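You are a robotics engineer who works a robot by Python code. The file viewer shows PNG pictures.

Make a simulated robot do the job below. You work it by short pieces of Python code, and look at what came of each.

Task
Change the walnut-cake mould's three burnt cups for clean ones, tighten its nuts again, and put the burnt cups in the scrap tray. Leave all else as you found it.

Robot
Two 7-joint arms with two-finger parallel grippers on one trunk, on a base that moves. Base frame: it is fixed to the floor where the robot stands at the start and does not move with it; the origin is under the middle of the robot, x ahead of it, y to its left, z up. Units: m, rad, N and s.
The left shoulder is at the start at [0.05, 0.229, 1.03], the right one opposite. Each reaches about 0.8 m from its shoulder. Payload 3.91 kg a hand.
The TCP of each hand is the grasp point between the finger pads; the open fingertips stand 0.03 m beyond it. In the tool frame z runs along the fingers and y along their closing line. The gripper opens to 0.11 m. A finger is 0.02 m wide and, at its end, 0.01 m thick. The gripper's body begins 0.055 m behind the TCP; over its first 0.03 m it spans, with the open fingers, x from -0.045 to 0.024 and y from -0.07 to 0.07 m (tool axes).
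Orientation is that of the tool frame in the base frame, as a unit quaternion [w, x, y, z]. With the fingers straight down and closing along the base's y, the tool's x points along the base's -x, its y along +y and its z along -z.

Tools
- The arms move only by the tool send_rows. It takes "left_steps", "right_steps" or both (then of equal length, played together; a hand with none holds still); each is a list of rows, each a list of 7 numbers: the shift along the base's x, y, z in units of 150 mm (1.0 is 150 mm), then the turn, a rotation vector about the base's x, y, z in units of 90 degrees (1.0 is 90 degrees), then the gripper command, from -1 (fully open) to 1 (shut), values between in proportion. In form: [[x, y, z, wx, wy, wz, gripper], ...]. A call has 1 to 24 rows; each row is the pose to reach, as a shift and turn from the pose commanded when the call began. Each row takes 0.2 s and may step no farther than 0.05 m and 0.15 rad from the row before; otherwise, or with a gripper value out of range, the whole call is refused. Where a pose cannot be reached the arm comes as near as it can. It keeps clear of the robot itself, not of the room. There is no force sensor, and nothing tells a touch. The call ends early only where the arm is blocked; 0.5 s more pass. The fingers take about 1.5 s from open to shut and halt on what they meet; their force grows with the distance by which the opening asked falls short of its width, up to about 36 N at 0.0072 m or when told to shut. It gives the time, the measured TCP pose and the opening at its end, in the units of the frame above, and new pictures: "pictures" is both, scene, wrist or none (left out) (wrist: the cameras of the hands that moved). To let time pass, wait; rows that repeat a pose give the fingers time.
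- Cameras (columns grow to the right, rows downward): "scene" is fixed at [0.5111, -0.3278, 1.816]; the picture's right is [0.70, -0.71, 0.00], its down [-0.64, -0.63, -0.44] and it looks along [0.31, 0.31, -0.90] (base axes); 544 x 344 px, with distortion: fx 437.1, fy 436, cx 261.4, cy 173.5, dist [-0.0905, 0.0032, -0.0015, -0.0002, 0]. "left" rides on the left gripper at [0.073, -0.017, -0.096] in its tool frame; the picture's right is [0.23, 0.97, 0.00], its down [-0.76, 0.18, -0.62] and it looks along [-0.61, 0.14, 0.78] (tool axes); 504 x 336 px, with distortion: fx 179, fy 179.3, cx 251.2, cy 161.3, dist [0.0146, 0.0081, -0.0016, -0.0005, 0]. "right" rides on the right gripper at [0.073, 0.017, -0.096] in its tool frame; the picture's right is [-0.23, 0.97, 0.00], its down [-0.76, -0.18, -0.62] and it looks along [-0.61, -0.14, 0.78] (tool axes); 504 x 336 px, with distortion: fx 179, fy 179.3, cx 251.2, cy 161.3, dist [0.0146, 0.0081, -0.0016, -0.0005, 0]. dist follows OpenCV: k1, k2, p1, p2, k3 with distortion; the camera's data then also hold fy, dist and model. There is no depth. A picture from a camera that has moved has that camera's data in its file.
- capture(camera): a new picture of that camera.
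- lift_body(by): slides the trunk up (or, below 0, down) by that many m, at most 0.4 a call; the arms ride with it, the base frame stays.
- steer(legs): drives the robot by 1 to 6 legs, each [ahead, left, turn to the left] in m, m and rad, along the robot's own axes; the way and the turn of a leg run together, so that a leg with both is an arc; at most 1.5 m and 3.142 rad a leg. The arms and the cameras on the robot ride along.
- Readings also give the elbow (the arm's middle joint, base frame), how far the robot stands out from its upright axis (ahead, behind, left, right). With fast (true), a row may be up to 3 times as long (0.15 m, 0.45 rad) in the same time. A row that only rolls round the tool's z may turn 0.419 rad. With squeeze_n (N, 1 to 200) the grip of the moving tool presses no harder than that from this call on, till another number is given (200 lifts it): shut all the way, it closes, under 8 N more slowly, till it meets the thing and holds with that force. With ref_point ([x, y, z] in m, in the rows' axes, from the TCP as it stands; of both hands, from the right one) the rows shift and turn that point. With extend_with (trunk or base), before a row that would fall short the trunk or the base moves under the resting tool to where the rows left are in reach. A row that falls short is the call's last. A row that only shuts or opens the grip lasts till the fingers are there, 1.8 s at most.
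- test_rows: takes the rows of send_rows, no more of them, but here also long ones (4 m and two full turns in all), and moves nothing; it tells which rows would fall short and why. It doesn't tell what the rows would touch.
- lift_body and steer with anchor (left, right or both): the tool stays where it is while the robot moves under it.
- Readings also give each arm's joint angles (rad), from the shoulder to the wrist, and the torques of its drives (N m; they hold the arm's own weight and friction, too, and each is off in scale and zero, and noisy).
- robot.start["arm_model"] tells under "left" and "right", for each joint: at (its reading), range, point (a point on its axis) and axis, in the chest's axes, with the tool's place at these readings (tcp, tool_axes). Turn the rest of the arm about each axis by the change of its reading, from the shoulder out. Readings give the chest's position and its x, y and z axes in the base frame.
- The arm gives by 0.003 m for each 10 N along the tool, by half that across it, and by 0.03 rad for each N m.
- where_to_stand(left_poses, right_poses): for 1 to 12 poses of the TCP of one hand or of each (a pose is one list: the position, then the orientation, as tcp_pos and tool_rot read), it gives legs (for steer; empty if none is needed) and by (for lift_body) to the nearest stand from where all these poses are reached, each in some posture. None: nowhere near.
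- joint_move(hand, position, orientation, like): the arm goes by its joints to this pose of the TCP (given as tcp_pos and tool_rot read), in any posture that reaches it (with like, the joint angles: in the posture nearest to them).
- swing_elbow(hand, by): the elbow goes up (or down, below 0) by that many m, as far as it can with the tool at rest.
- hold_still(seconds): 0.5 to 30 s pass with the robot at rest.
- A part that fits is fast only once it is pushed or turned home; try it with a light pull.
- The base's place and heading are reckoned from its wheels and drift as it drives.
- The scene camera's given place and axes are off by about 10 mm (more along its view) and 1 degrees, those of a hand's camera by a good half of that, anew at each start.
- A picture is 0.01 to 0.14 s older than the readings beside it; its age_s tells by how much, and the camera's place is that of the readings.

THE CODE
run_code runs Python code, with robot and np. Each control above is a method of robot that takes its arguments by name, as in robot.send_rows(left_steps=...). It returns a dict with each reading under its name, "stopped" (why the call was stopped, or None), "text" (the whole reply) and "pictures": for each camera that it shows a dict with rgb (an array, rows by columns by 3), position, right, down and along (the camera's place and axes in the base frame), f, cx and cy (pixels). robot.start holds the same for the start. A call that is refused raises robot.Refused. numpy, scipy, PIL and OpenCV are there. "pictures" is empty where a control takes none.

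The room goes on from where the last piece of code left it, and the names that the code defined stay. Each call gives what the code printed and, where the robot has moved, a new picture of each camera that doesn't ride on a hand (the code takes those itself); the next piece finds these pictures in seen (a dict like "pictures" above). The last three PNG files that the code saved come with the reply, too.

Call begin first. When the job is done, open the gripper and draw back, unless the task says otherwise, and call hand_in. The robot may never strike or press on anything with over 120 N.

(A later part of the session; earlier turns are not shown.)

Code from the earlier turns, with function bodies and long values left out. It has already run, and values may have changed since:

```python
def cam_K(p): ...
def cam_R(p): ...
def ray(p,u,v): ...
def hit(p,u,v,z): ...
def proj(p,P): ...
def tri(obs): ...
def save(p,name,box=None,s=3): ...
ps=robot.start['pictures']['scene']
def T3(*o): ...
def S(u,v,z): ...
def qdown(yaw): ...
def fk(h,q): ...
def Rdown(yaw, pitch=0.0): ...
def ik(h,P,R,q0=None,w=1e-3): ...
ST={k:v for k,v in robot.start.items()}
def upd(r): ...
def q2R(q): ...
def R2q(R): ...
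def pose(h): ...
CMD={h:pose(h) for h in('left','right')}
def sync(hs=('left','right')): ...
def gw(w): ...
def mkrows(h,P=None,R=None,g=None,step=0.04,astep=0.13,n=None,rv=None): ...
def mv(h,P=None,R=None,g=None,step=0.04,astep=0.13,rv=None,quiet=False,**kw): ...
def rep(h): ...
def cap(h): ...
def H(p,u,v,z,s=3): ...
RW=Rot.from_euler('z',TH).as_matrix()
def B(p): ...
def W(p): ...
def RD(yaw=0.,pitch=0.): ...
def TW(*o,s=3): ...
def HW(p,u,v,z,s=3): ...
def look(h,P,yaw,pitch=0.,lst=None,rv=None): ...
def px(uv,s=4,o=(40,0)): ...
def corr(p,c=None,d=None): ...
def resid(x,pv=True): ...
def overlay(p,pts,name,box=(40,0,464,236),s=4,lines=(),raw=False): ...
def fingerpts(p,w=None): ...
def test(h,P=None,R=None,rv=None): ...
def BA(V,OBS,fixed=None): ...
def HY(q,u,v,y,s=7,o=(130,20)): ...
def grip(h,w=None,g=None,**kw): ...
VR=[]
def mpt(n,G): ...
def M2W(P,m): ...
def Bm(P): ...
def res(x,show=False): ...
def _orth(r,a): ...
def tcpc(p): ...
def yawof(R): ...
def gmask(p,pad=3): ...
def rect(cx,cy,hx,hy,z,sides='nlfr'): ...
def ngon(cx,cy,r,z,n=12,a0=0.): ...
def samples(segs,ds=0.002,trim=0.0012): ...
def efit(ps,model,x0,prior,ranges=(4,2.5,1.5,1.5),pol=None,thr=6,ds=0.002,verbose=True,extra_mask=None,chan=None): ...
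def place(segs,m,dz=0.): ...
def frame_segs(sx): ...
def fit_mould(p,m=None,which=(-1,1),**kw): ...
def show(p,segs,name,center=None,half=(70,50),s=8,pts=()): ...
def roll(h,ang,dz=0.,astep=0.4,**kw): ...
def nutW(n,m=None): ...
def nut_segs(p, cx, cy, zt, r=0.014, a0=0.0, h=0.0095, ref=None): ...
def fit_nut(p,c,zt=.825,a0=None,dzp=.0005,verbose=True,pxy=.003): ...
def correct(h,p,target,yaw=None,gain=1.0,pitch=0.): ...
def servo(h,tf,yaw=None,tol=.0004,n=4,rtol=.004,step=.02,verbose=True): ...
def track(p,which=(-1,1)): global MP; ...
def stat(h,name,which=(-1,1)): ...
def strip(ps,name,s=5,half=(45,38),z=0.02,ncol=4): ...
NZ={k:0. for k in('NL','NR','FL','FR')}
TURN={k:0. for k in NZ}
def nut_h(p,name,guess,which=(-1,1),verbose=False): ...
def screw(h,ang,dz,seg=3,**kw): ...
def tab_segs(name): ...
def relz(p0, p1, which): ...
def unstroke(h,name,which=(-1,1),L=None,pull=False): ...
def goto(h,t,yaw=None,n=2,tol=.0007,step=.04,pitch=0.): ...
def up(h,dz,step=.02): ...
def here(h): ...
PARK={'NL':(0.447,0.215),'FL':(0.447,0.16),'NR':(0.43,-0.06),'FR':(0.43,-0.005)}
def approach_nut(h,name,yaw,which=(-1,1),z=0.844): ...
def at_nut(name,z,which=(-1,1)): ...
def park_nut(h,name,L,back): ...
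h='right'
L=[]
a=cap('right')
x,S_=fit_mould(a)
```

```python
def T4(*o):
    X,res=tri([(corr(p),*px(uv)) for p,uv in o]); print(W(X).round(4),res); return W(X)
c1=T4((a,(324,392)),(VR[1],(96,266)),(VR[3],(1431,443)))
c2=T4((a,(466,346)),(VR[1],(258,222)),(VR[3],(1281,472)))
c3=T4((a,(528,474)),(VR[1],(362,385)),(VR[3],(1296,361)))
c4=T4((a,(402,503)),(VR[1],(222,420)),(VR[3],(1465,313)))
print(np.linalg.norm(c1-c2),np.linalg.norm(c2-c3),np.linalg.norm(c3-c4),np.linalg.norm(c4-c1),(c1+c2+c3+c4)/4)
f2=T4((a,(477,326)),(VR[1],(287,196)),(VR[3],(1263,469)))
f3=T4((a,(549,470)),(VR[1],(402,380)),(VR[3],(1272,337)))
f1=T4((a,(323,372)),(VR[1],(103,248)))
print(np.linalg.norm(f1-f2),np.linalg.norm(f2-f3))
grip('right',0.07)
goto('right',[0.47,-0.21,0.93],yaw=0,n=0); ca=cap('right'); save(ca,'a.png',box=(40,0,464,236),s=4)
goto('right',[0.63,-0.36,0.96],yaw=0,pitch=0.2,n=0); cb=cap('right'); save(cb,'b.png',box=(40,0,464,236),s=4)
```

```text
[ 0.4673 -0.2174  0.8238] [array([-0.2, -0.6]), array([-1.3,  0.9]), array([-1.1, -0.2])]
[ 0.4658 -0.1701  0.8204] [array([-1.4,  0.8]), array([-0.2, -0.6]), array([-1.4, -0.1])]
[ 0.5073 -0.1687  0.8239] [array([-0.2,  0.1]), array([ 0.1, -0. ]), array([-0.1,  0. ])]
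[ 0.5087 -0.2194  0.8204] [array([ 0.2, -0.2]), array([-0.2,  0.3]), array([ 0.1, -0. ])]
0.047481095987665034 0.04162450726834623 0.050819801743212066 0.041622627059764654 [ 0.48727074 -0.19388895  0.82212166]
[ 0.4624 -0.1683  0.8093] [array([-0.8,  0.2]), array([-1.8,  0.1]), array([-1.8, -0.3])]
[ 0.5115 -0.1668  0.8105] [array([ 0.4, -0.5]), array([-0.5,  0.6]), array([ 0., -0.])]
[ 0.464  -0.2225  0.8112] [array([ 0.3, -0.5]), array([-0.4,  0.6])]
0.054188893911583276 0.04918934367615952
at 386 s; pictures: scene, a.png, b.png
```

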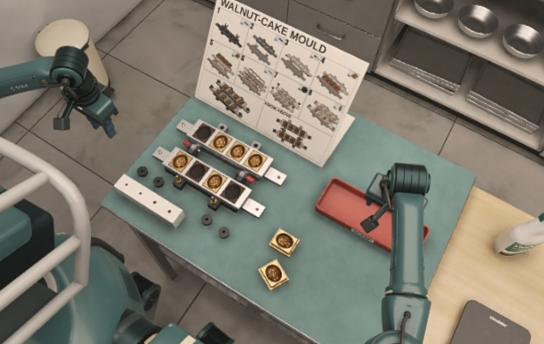

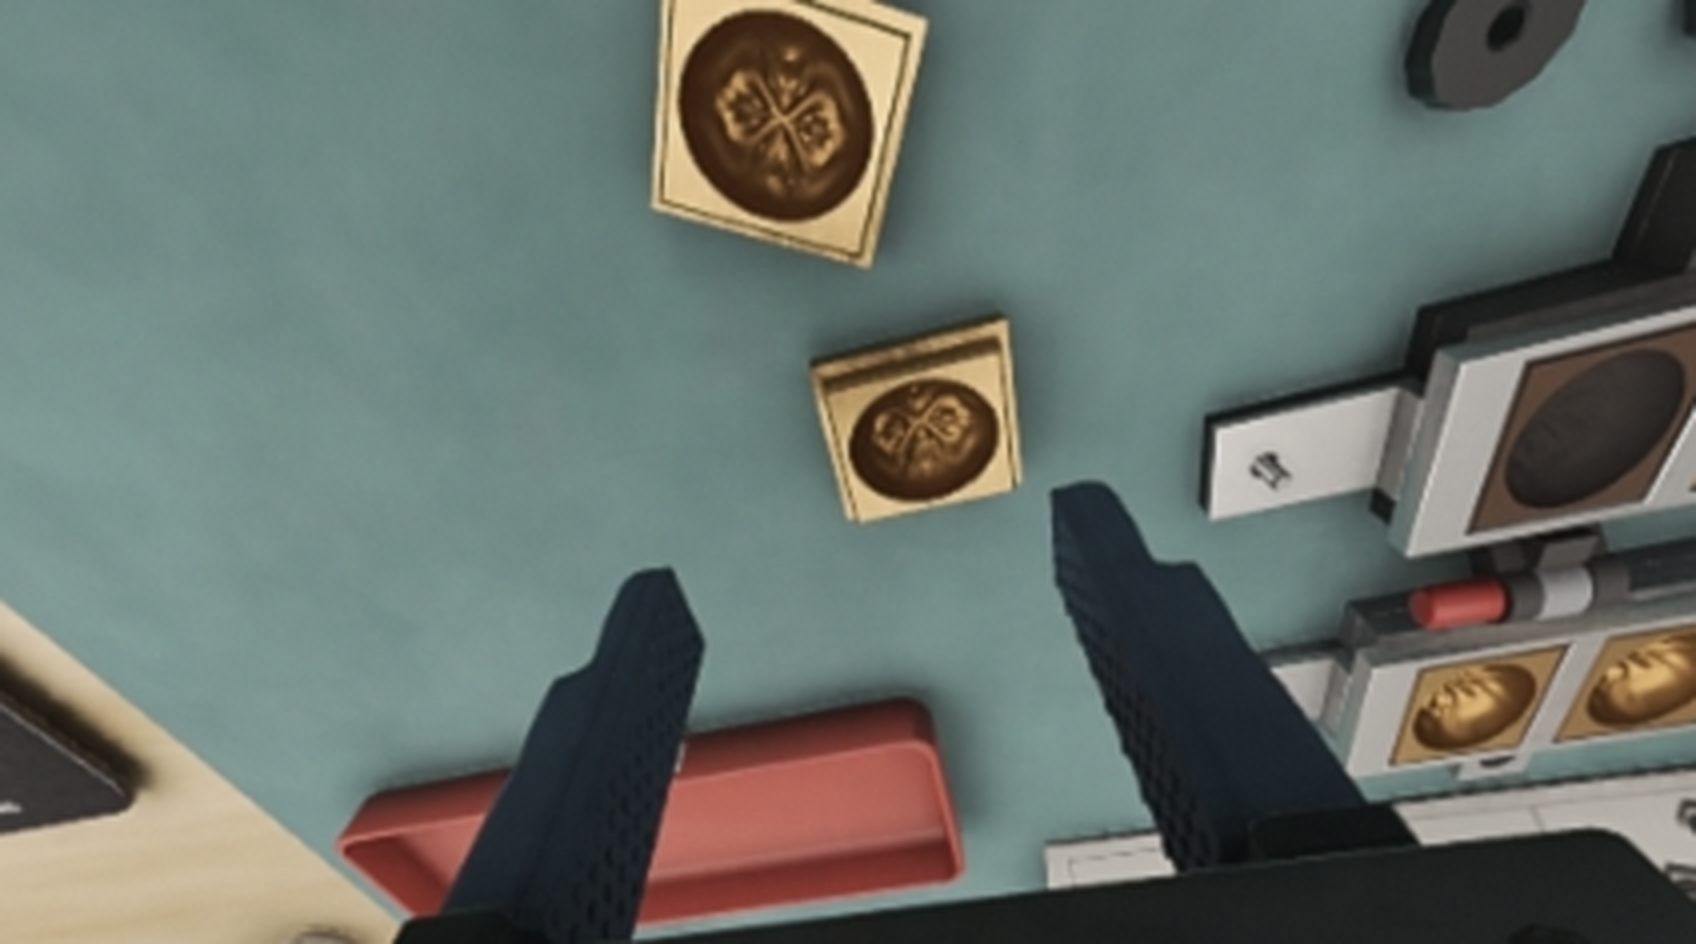

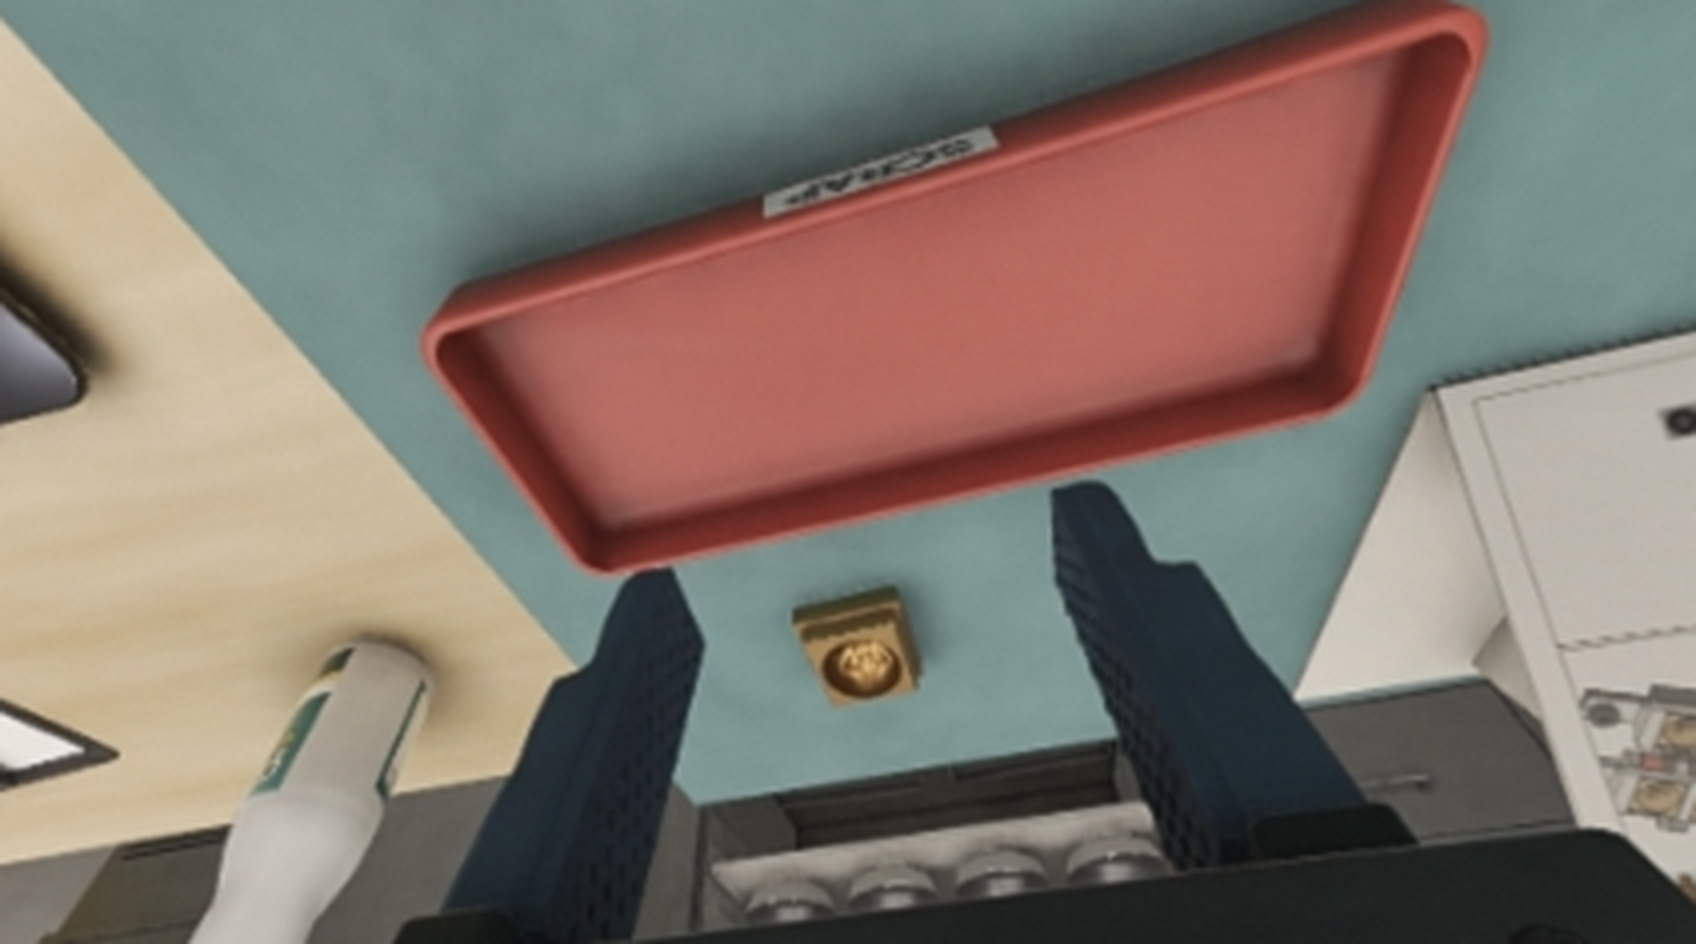

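```python
CG=dict(a=.0245,b=.021,ea=.0212,eb=.0178,H=.022,fa=.0278,fb=.0245,fh=.010)
def cup_segs(x,CG=CG,flange=None):
    # x: cx,cy,yaw(long axis along x at 0),ztop
    s=rect(0,0,CG['a'],CG['b'],0); n=24
    c=[[CG['ea']*np.cos(-2*np.pi*i/n),CG['eb']*np.sin(-2*np.pi*i/n),0] for i in range(n)]
    s+=[[c[i],c[(i+1)%n]] for i in range(n)]
    return place(s,x[:3],x[3])
CPOL=[1]*4+[-1]*24
def fit_cup(ps,x0,pz=.0005,ranges=(6,4,2.5,1.5),pxy=.006,pa=.15,verbose=True):
    return efit(ps,cup_segs,x0,[pxy,pxy,pa,pz],pol=CPOL,ds=.002,ranges=ranges,verbose=verbose)
x=efit([a,ca,VR[0],VR[1],VR[3]],lambda x:cup_segs(x,dict(a=x[4],b=x[5],ea=x[6],eb=x[7])),[.4873,-.1939,1.60,.822,.0245,.021,.0212,.0178],[.003,.003,.1,.003,.002,.002,.002,.002],pol=CPOL)
CG.update(a=x[4],b=x[5],ea=x[6],eb=x[7]); cupA=x[:4]
for p in [a,ca,VR[0],VR[1],VR[3]]: fit_cup(p,cupA)
b0=W(hit(corr(ca),*px((777,117)),.8225)); print(b0)
e=W(hit(corr(ca),*px((863,251)),.8225))-W(hit(corr(ca),*px((662,198)),.8225)); print(e,np.linalg.norm(e))
cupB=fit_cup([ca,a],[b0[0],b0[1],np.arctan2(e[1],e[0]),cupA[3]])
cc=[W(hit(corr(cb),*px(uv),.8225)) for uv in [(808,640),(897,620),(914,690),(834,707)]]; print(np.round(cc,3),np.mean(cc,0))
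for uv in [(425,335),(1480,10),(1360,410),(592,575)]: print('tray',W(hit(corr(cb),*px(uv),.83)).round(3))
show(ca,np.r_[cup_segs(cupA),cup_segs(cupB)],'a.png',center=[.44,-.2,.82],half=(70,70),s=7)
```

```text
efit n 605 med|e| 0.19 inl 0.85 x [ 0.4876 -0.1944  1.5809  0.8234  0.0238  0.0202  0.0218  0.0182]
efit n 122 med|e| 0.08 inl 0.99 x [ 0.4876 -0.1941  1.5806  0.8235]
efit n 122 med|e| 0.16 inl 0.94 x [ 0.4874 -0.195   1.5825  0.8236]
efit n 122 med|e| 0.07 inl 0.99 x [ 0.4878 -0.1944  1.5836  0.8236]
efit n 122 med|e| 0.12 inl 1.0 x [ 0.4875 -0.1938  1.5794  0.8224]
efit n 122 med|e| 0.08 inl 1.0 x [ 0.488  -0.1935  1.5853  0.8249]
[ 0.4062359  -0.21494983  0.8225    ]
[0.02105608 0.0439333  0.        ] 0.048718512466085974
efit n 222 med|e| 0.16 inl 0.93 x [ 0.4078 -0.2153  1.1137  0.822 ]
[[ 0.767 -0.408  0.822]
 [ 0.764 -0.368  0.822]
 [ 0.815 -0.369  0.822]
 [ 0.818 -0.409  0.822]] [ 0.79102894 -0.3886072   0.8225    ]
tray [ 0.609 -0.474  0.83 ]
tray [ 0.602 -0.217  0.83 ]
tray [ 0.699 -0.21   0.83 ]
tray [ 0.702 -0.474  0.83 ]
at 386 s; pictures: a.png
```

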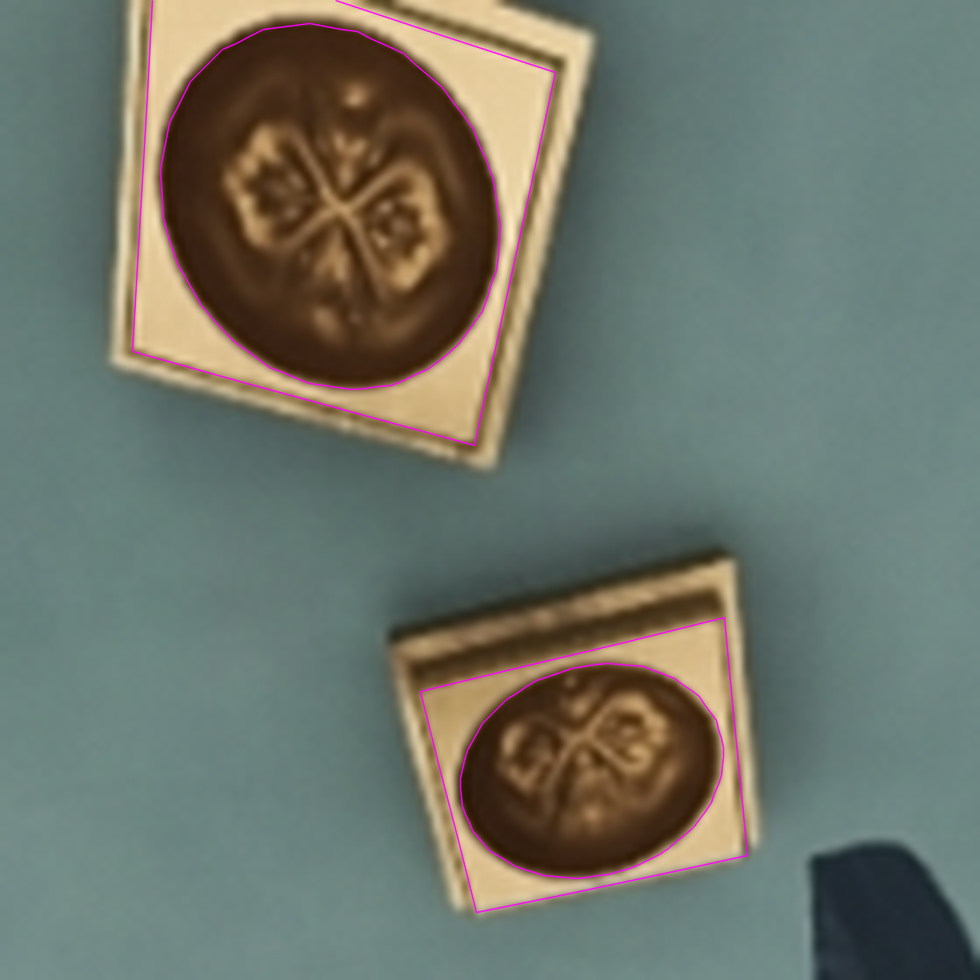

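```python
PC=0.6
def tipoff(yaw,pitch,d): return RW.T@(RD(yaw,pitch)@np.array([0,0,d]))
cupC=np.array([.791,-.3886,0.03,.823])
tC=np.array([cupC[0]-.0075,cupC[1],.8425])
test('right',B(tC),RD(0.03,PC))
grip('right',0.066)
goto('right',tC+[-.03,0,.07],yaw=0.03,pitch=PC,n=1); p=cap('right'); rep('right')
cupC=fit_cup([p],cupC); show(p,cup_segs(cupC),'a.png'); 
X,res=tri([(corr(cb),*px((592,575))),(corr(ca),*px((0,0)))]) if False else (0,0)
```

```text
right hand would fall short: row 11, 12 (row 11: joint 7 at its end (1 is at the shoulder); short by 0.017 m and 0.035 rad; another posture of the arm reaches the last pose; with extend_with the robot looks for a place from which the rows are in reach)
right t 388.6 p [ 1.1138 -0.2665  0.9122] err [ 0.6  1.2 -0.6] rerr [ 0.001 -0.008 -0.002] w 0.0656 q [ 1.43  0.76 -1.54  0.93 -1.73  0.86 -2.95] tq [14.35, -0.93, 5.18, 0.1, 0.17, -0.28, -0.1]
efit n 101 med|e| 0.14 inl 1.0 x [ 0.7953 -0.3884  0.0574  0.8234]
at 389 s; pictures: scene, a.png
```

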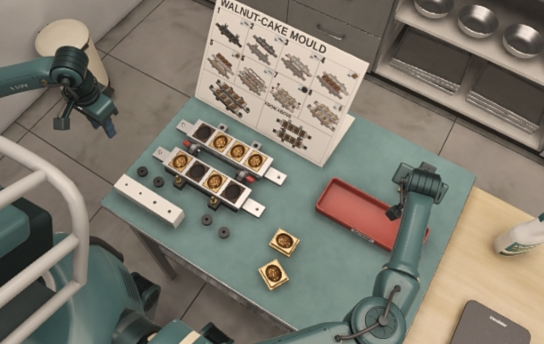

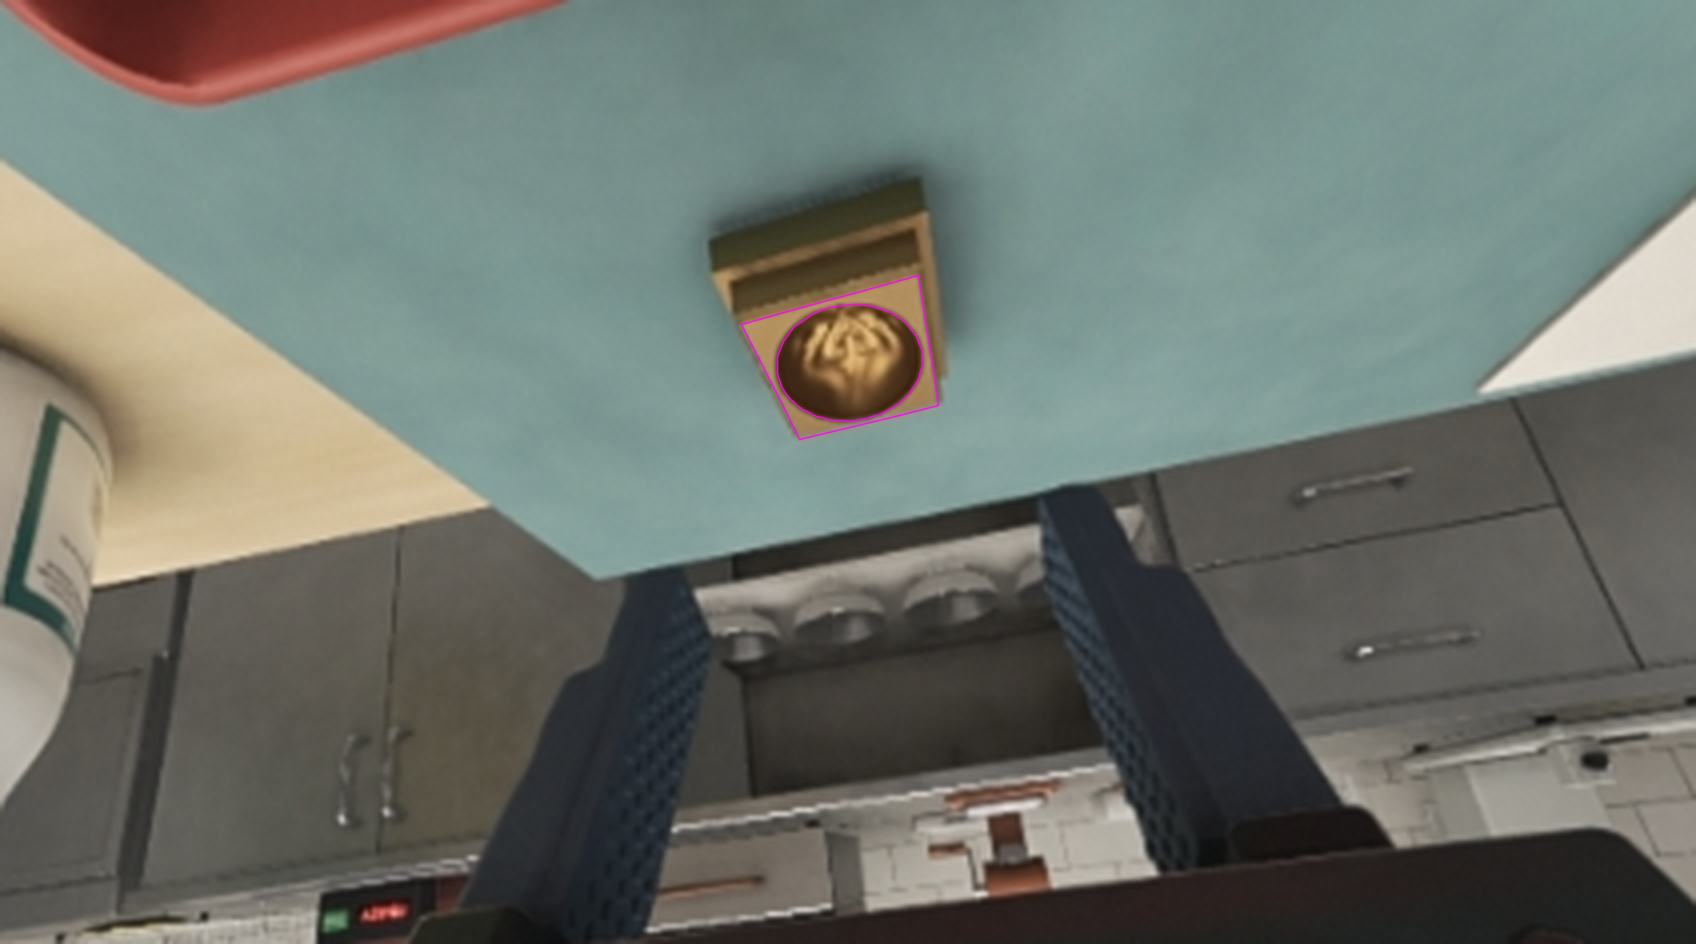

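```python
mv('right',rv=CMD['right'][1][:,2]*np.pi,astep=.35)
tC=np.array([cupC[0]-.0075,cupC[1],.8425])
test('right',B(tC),RD(cupC[2]-np.pi,-PC))
p=cap('right'); save(p,'a.png',box=(40,0,464,236),s=3)
```

```text
right t 390.9 p [ 1.113  -0.2668  0.9107] err [-0.2  0.9 -2.1] rerr [0.002 0.    0.   ] w 0.0656 q [ 1.33  0.75 -1.33  0.93 -1.85  0.93  0.17] tq [14.52, 0.99, 4.88, 1.17, 0.0, -0.27, -0.16]
every row is in reach
at 391 s; pictures: scene, a.png
```

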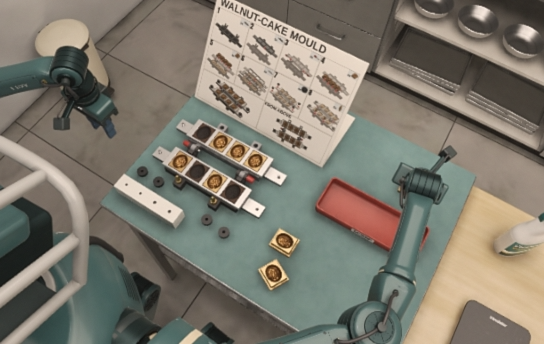

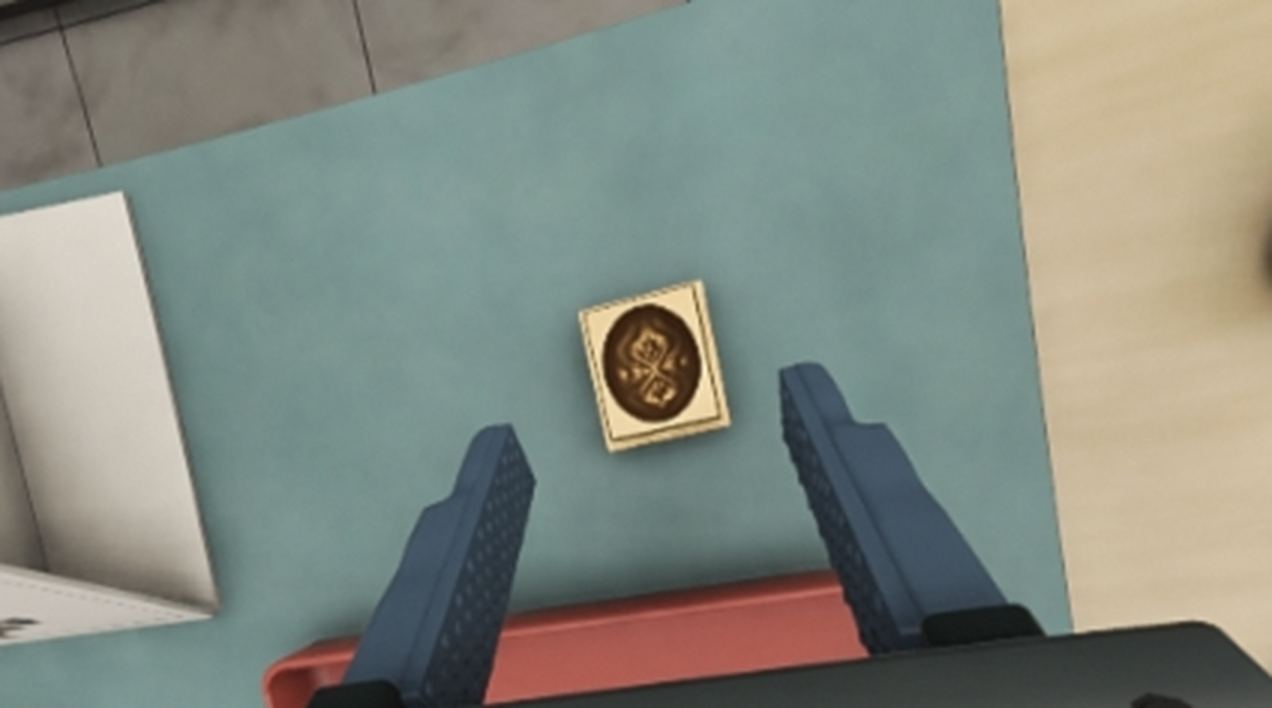

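```python
h='right'
cupC=fit_cup(p,cupC)
tC=np.array([cupC[0]-.011,cupC[1],.842])
p=goto(h,tC+[-.005,0,.03],yaw=cupC[2]-np.pi,pitch=-PC,n=1); cupC=fit_cup(p,cupC)
tC=np.array([cupC[0]-.011,cupC[1],.842])
p=goto(h,tC,yaw=cupC[2]-np.pi,pitch=-PC,n=2,step=.01); rep(h); fit_cup(p,cupC)
grip(h,g=1.0); rep(h); p1=cap(h)
up(h,.02,step=.005); rep(h); p2=cap(h)
strip([p,p1,p2],'a.png',ncol=3,s=4,half=(70,60))
fit_cup(p2,cupC+[0,0,0,.02],pz=.003)
```

```text
efit n 122 med|e| 0.12 inl 0.99 x [ 0.7949 -0.3874  0.058   0.8213]
numpy/_core/fromnumeric.py:3860: RuntimeWarning: Mean of empty slice.
  return _methods._mean(a, axis=axis, dtype=dtype,
numpy/_core/_methods.py:144: RuntimeWarning: invalid value encountered in scalar divide
  ret = ret.dtype.type(ret / rcount)
efit n 0 med|e| nan inl nan x [ 0.7949 -0.3874  0.058   0.8213]
right t 394.6 p [ 1.1421 -0.2583  0.8423] err [-0.3  1.7 -1.2] rerr [-0.005  0.003 -0.004] w 0.0656 q [ 1.27  0.47 -1.27  0.4  -1.72  0.8  -0.19] tq [15.75, 1.13, 1.92, 1.58, 0.24, -0.24, -0.03]
efit n 0 med|e| nan inl nan x [ 0.7949 -0.3874  0.058   0.8213]
right t 395.7 p [ 1.1427 -0.258   0.8428] err [ 0.3  2.  -0.7] rerr [-0.001 -0.001  0.001] w 0.0001 q [ 1.26  0.48 -1.26  0.42 -1.72  0.79 -0.19] tq [15.98, 0.57, 2.12, 1.36, 0.31, -0.26, -0.09]
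right t 397.1 p [ 1.1416 -0.2573  0.8633] err [-0.8  2.7 -0.2] rerr [-0.001 -0.001  0.001] w 0.0001 q [ 1.29  0.52 -1.28  0.5  -1.74  0.83 -0.13] tq [15.97, 0.55, 3.02, 1.09, 0.26, -0.24, -0.1]
efit n 0 med|e| nan inl nan x [ 0.7949 -0.3874  0.058   0.8413]
at 397 s; pictures: scene, a.png
```

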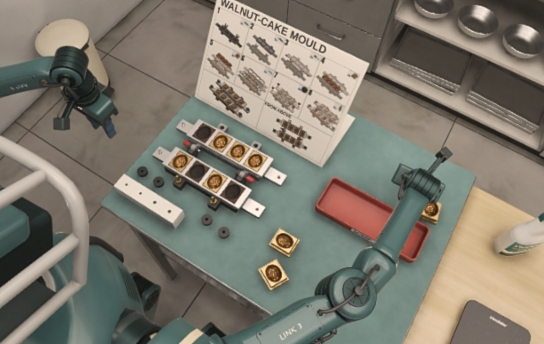

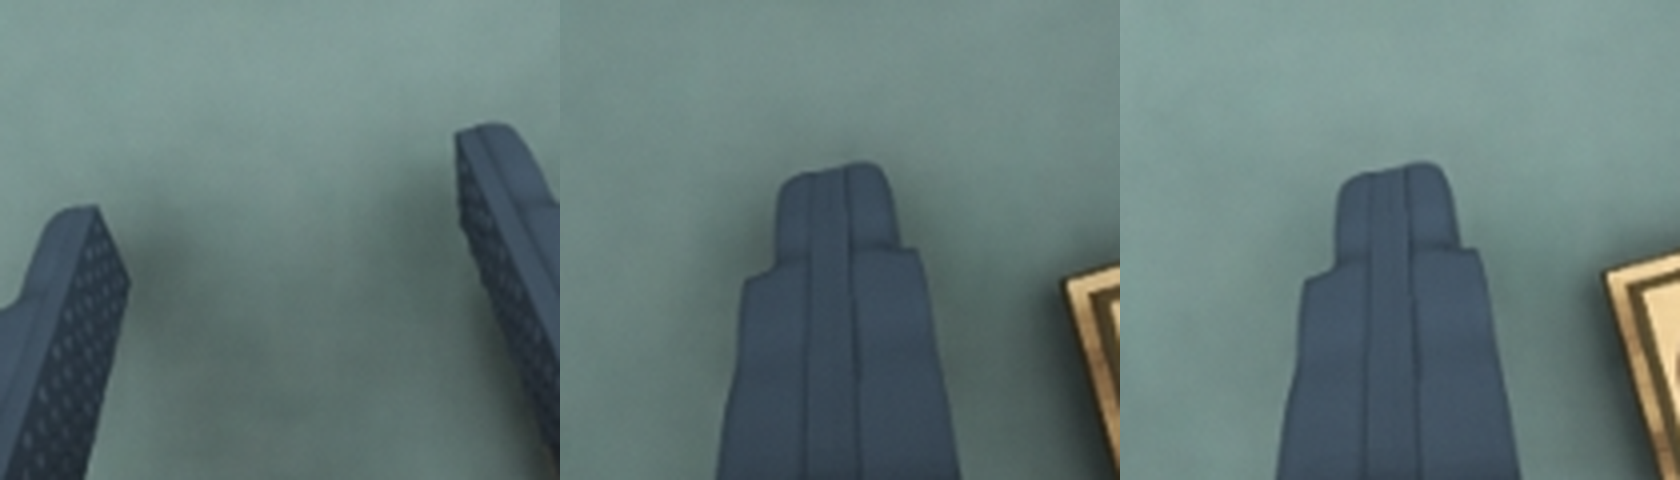

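```python
up(h,.06); grip(h,0.066)
goto(h,[.74,-.43,.93],yaw=.058-np.pi,pitch=-PC,n=0); rep(h)
p=cap(h); save(p,'a.png',s=3)
sc=robot.capture(camera='scene')['pictures']['scene']
save(np.hstack([ps['rgb'][130:290,290:520],sc['rgb'][130:290,290:520]]),'b.png',s=3.5)
```

```text
right t 400.2 p [ 1.1099 -0.3088  0.9334] err [1.6 1.  1.8] rerr [-0.001  0.001  0.003] w 0.0652 q [ 1.35  0.82 -1.29  0.92 -1.77  0.97  0.02] tq [14.11, 0.23, 5.09, 0.86, 0.25, -0.12, -0.13]
at 400 s; pictures: scene, a.png, b.png
```

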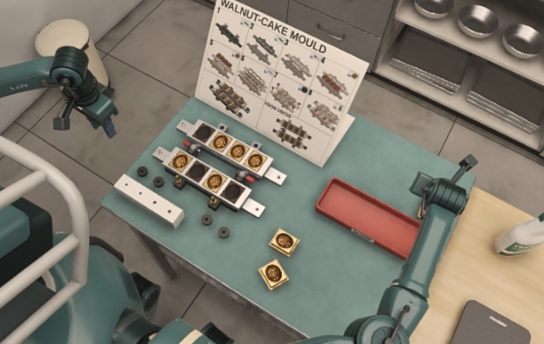

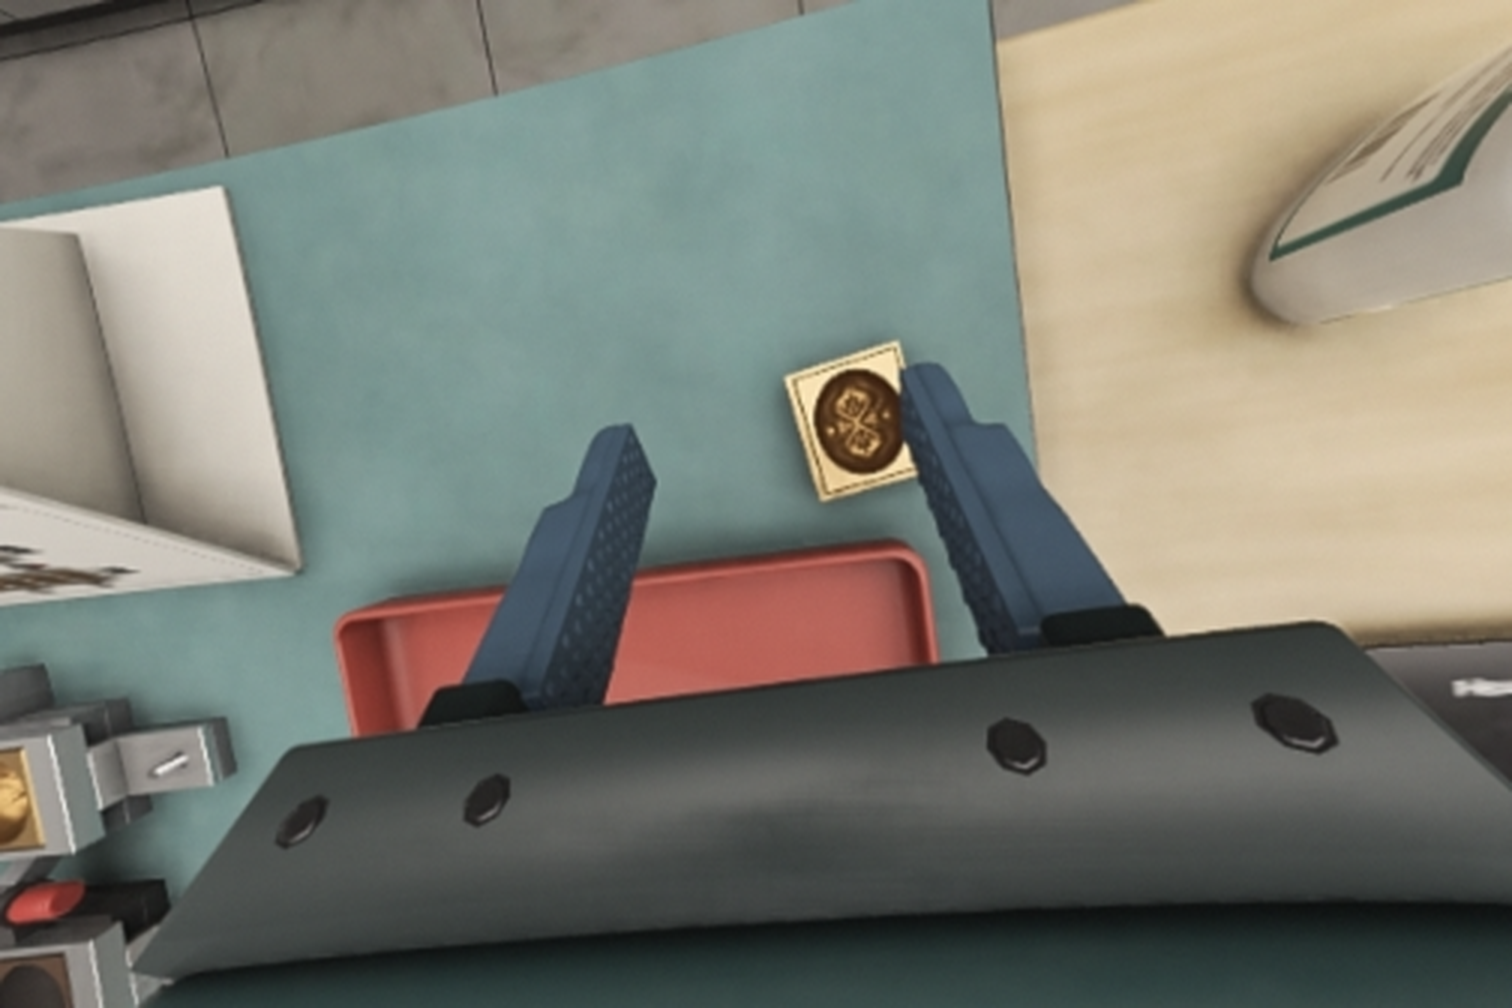

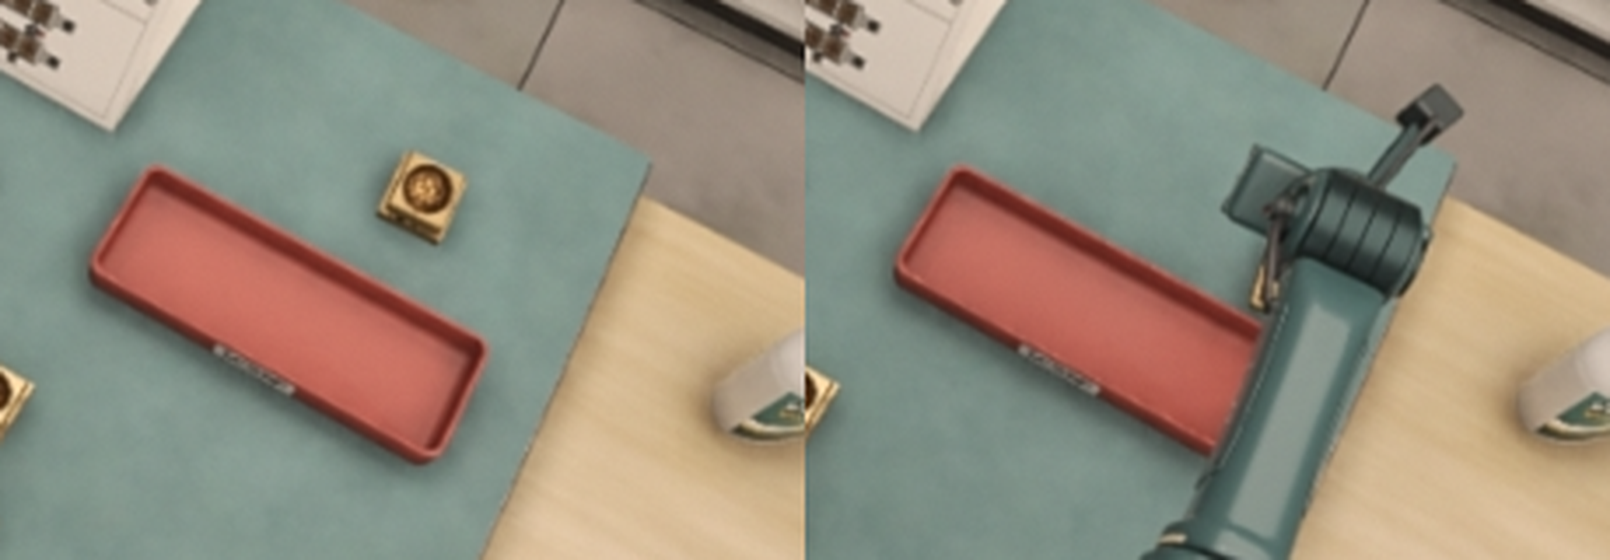

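```python
c0=W(hit(corr(p),858/3,421/3,.823)); print(c0,'bottle',W(hit(corr(p),1255/3,285/3,.81)).round(3))
cupC=fit_cup(p,[c0[0],c0[1],.058,.8225])
print('tray rim'); T4((cb,(592,577)),(p,((915/3-40)*4,543/3*4)))
def ok_fit(n=40): 
    if not(efit.q[0]>=n and efit.q[2]>.7): raise RuntimeError('poor fit %s'%(efit.q,))
tC=np.array([cupC[0]-.011,cupC[1],.842]); test(h,B(tC),RD(cupC[2]-np.pi,-PC))
p=goto(h,tC+[-.005,0,.055],yaw=cupC[2]-np.pi,pitch=-PC,n=0); cupC=fit_cup(p,cupC); ok_fit()
tC=np.array([cupC[0]-.011,cupC[1],.842])
p=goto(h,tC+[-.002,0,.025],yaw=cupC[2]-np.pi,pitch=-PC,n=1,step=.02); cupC=fit_cup(p,cupC); ok_fit(); rep(h)
show(p,cup_segs(cupC),'a.png')
```

```text
[ 0.75749173 -0.4568784   0.823     ] bottle [ 0.788 -0.608  0.81 ]
efit n 84 med|e| 0.13 inl 1.0 x [ 0.7576 -0.4571  0.1637  0.8194]
tray rim
[ 0.706  -0.4748  0.8265] [array([ 1.3, -0. ]), array([1.5, 0.6])]
every row is in reach
efit n 122 med|e| 0.14 inl 0.99 x [ 0.7576 -0.4578  0.1657  0.821 ]
efit n 122 med|e| 0.18 inl 0.98 x [ 0.7583 -0.4568  0.1649  0.8218]
right t 402.5 p [ 1.1214 -0.3346  0.8696] err [0.8 1.1 0.3] rerr [-0.006 -0.001  0.001] w 0.0652 q [ 1.25  0.71 -1.22  0.6  -1.6   0.88 -0.4 ] tq [15.22, 0.95, 3.26, 1.6, 0.42, -0.11, -0.09]
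at 403 s; pictures: scene, a.png
```

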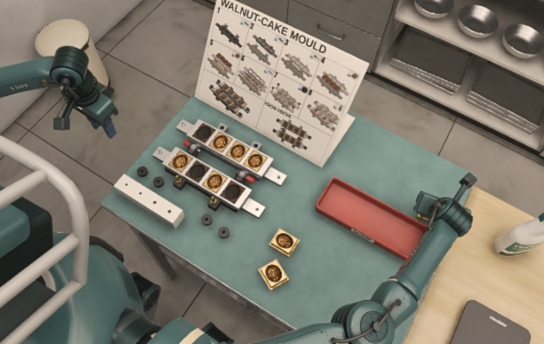

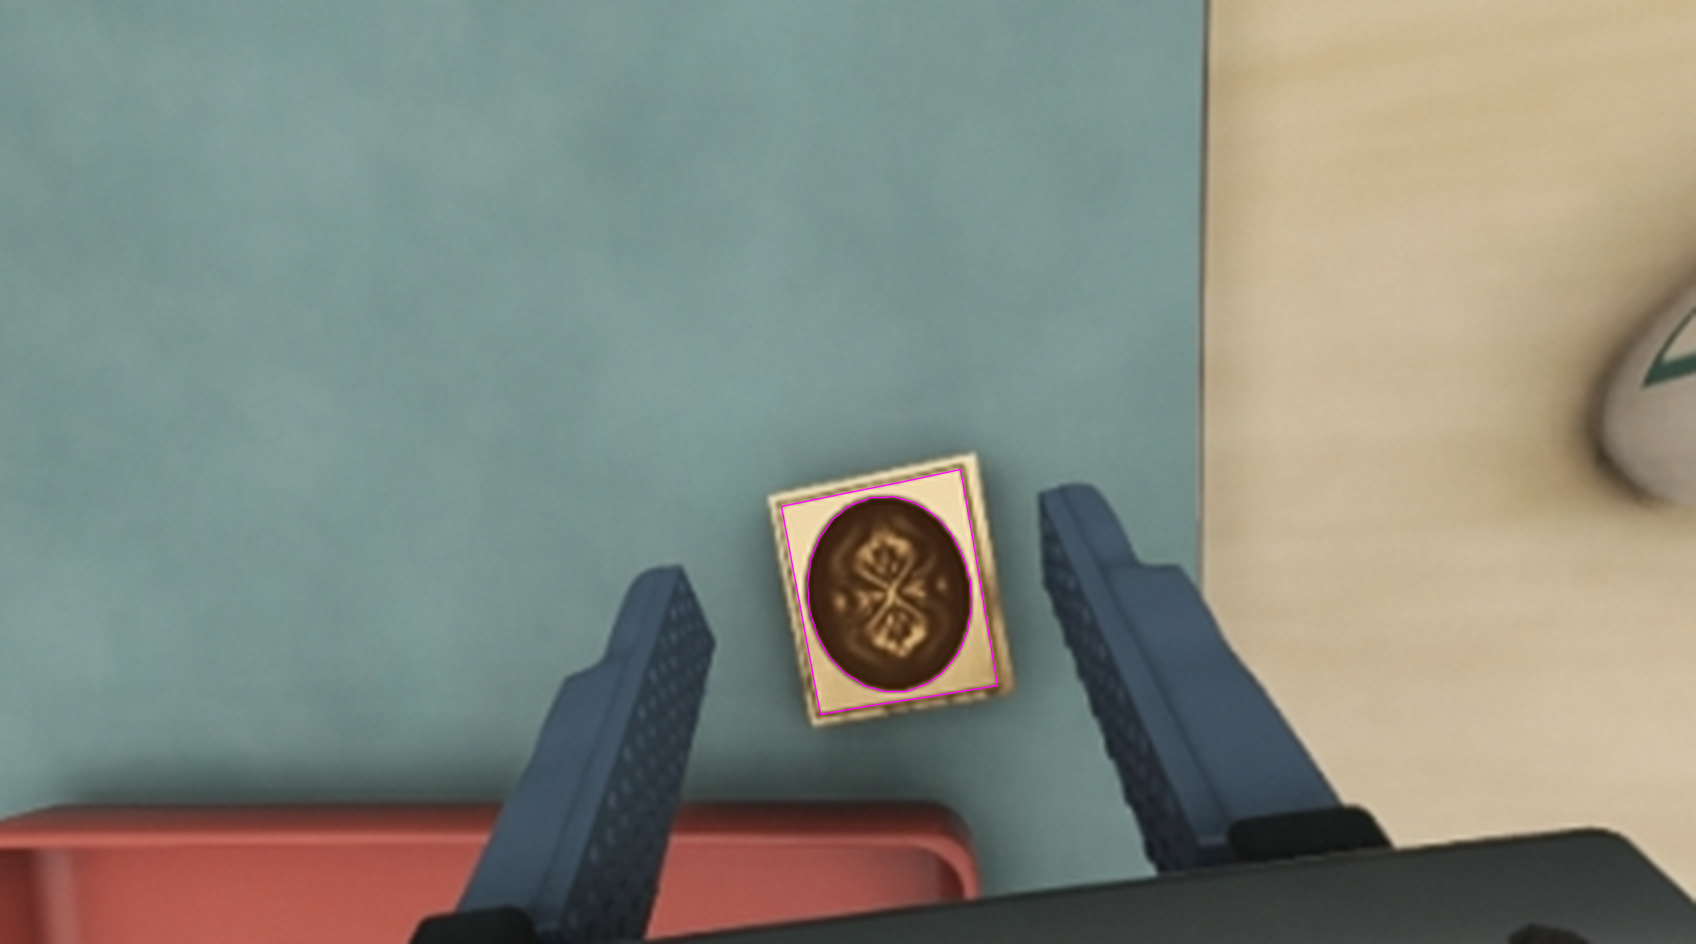

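```python
tC=np.array([cupC[0]-.011,cupC[1]-.0018,.8425])
p=goto(h,tC,yaw=cupC[2]-np.pi,pitch=-PC,n=2,step=.01); rep(h); fit_cup(p,cupC); ok_fit()
grip(h,g=1.0); rep(h); p1=cap(h)
assert ST['right_width']>.035
up(h,.02,step=.005); rep(h); p2=cap(h)
strip([p,p1,p2],'a.png',ncol=3,s=4,half=(70,60))
x=fit_cup(p2,cupC+[0,0,0,.02],pz=.003); print(x-np.r_[W(tcpc(p2)[0])[:2],0,W(tcpc(p2)[0])[2]])
```

```text
right t 403.6 p [ 1.1212 -0.3357  0.8426] err [-0.3  1.4 -1.5] rerr [-0.007  0.001  0.004] w 0.0652 q [ 1.22  0.66 -1.2   0.5  -1.57  0.85 -0.48] tq [15.27, 1.81, 2.54, 1.14, 0.35, -0.2, -0.17]
efit n 122 med|e| 0.2 inl 1.0 x [ 0.7588 -0.4571  0.1648  0.8222]
right t 404.7 p [ 1.1213 -0.3359  0.8424] err [-0.2  1.2 -1.7] rerr [-0.003  0.004  0.004] w 0.0425 q [ 1.22  0.65 -1.2   0.48 -1.56  0.85 -0.49] tq [15.23, 2.04, 2.53, 2.01, 0.35, -0.21, -0.04]
right t 406.1 p [ 1.1219 -0.3378  0.8631] err [ 0.4 -0.7 -1. ] rerr [-0.003  0.005  0.002] w 0.0425 q [ 1.24  0.7  -1.21  0.55 -1.58  0.88 -0.44] tq [16.19, 1.26, 3.75, 0.8, 0.49, -0.22, -0.11]
efit n 82 med|e| 0.2 inl 0.94 x [ 0.757  -0.4575  0.1672  0.8425]
[ 0.01058551  0.00221969  0.16724971 -0.02026845]
at 406 s; pictures: scene, a.png
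```

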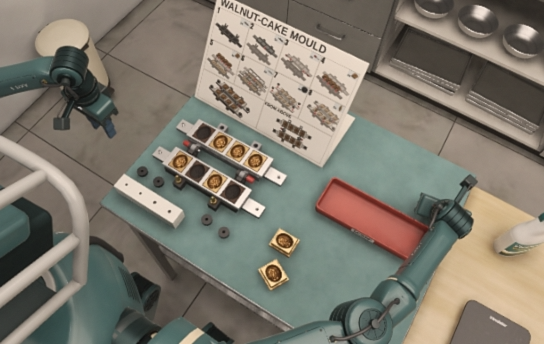

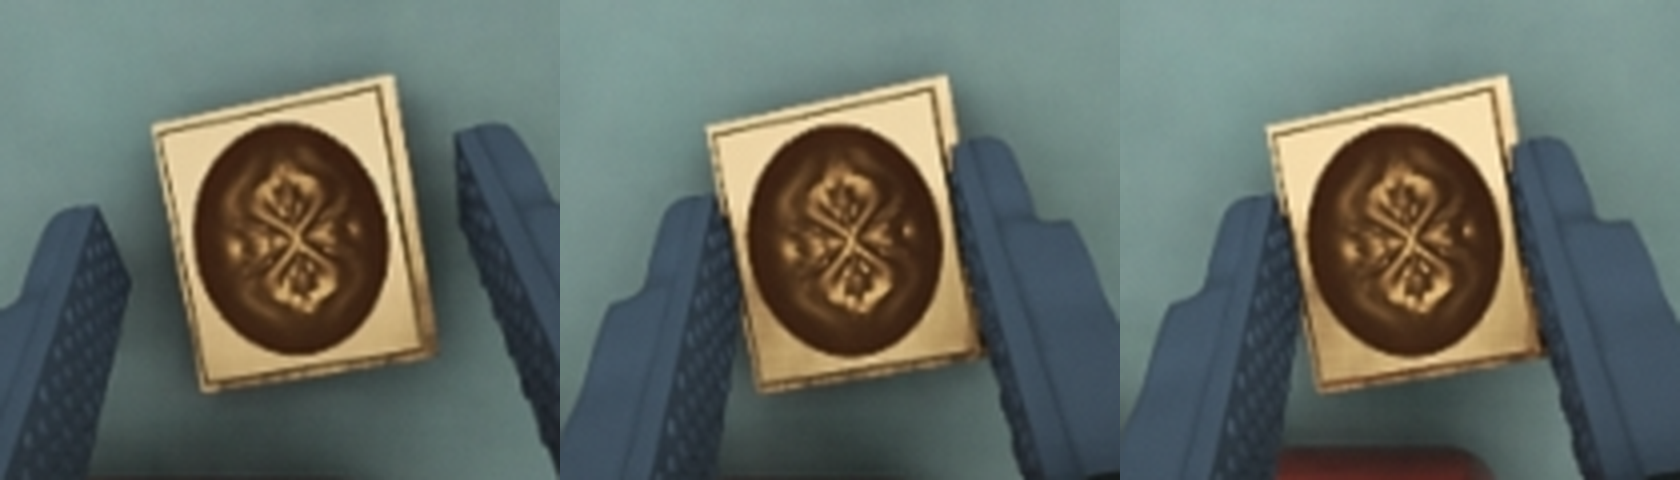

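```python
up(h,.055)
test(h,B([.49,-.31,.92]),RD(0.02-np.pi,-PC))
p=goto(h,[.49,-.31,.92],yaw=0.02-np.pi,pitch=-PC,n=0,step=.03); rep(h)
p=goto(h,[.49,-.31,.852],yaw=0.02-np.pi,pitch=-PC,n=1,step=.02); rep(h)
x=fit_cup(p,[.501,-.31,.02,.832],pz=.002); ok_fit()
p=goto(h,[.49,-.31,.8425],yaw=0.02-np.pi,pitch=-PC,n=0,step=.004); rep(h); print(here(h))
grip(h,0.066); up(h,.04); p=cap(h); cupC=fit_cup(p,[.501,-.31,.02,.8225]); ok_fit()
up(h,.06)
show(p,cup_segs(cupC),'a.png')
```

```text
every row is in reach
right t 409.6 p [ 0.8411 -0.2456  0.9215] err [0.2 1.4 0.4] rerr [0.003 0.001 0.002] w 0.0425 q [ 1.12  1.4  -1.33  2.27 -2.27  1.09  1.02] tq [7.34, 1.48, 5.66, 0.94, -0.19, -0.03, -0.11]
right t 411.4 p [ 0.839  -0.2469  0.8497] err [-1.1  2.3 -2.1] rerr [0.003 0.001 0.003] w 0.0425 q [ 1.12  1.35 -1.56  2.2  -2.47  0.96  1.13] tq [6.7, 2.88, 5.74, 1.85, -0.25, -0.03, -0.12]
efit n 73 med|e| 0.18 inl 1.0 x [ 0.5003 -0.3082  0.0167  0.8321]
right t 412.4 p [ 0.8397 -0.2499  0.8425] err [-0.9  0.5 -1.3] rerr [0.005 0.004 0.003] w 0.0425 q [ 1.1   1.35 -1.56  2.19 -2.49  0.94  1.14] tq [5.47, 1.54, 4.79, 1.53, -0.06, 0.25, -0.18]
(array([ 0.49199036, -0.31262964,  0.84155112]), np.float64(-3.122009053781949))
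efit n 109 med|e| 0.18 inl 0.96 x [ 0.5026 -0.3124  0.0168  0.8228]
at 415 s; pictures: scene, a.png
```

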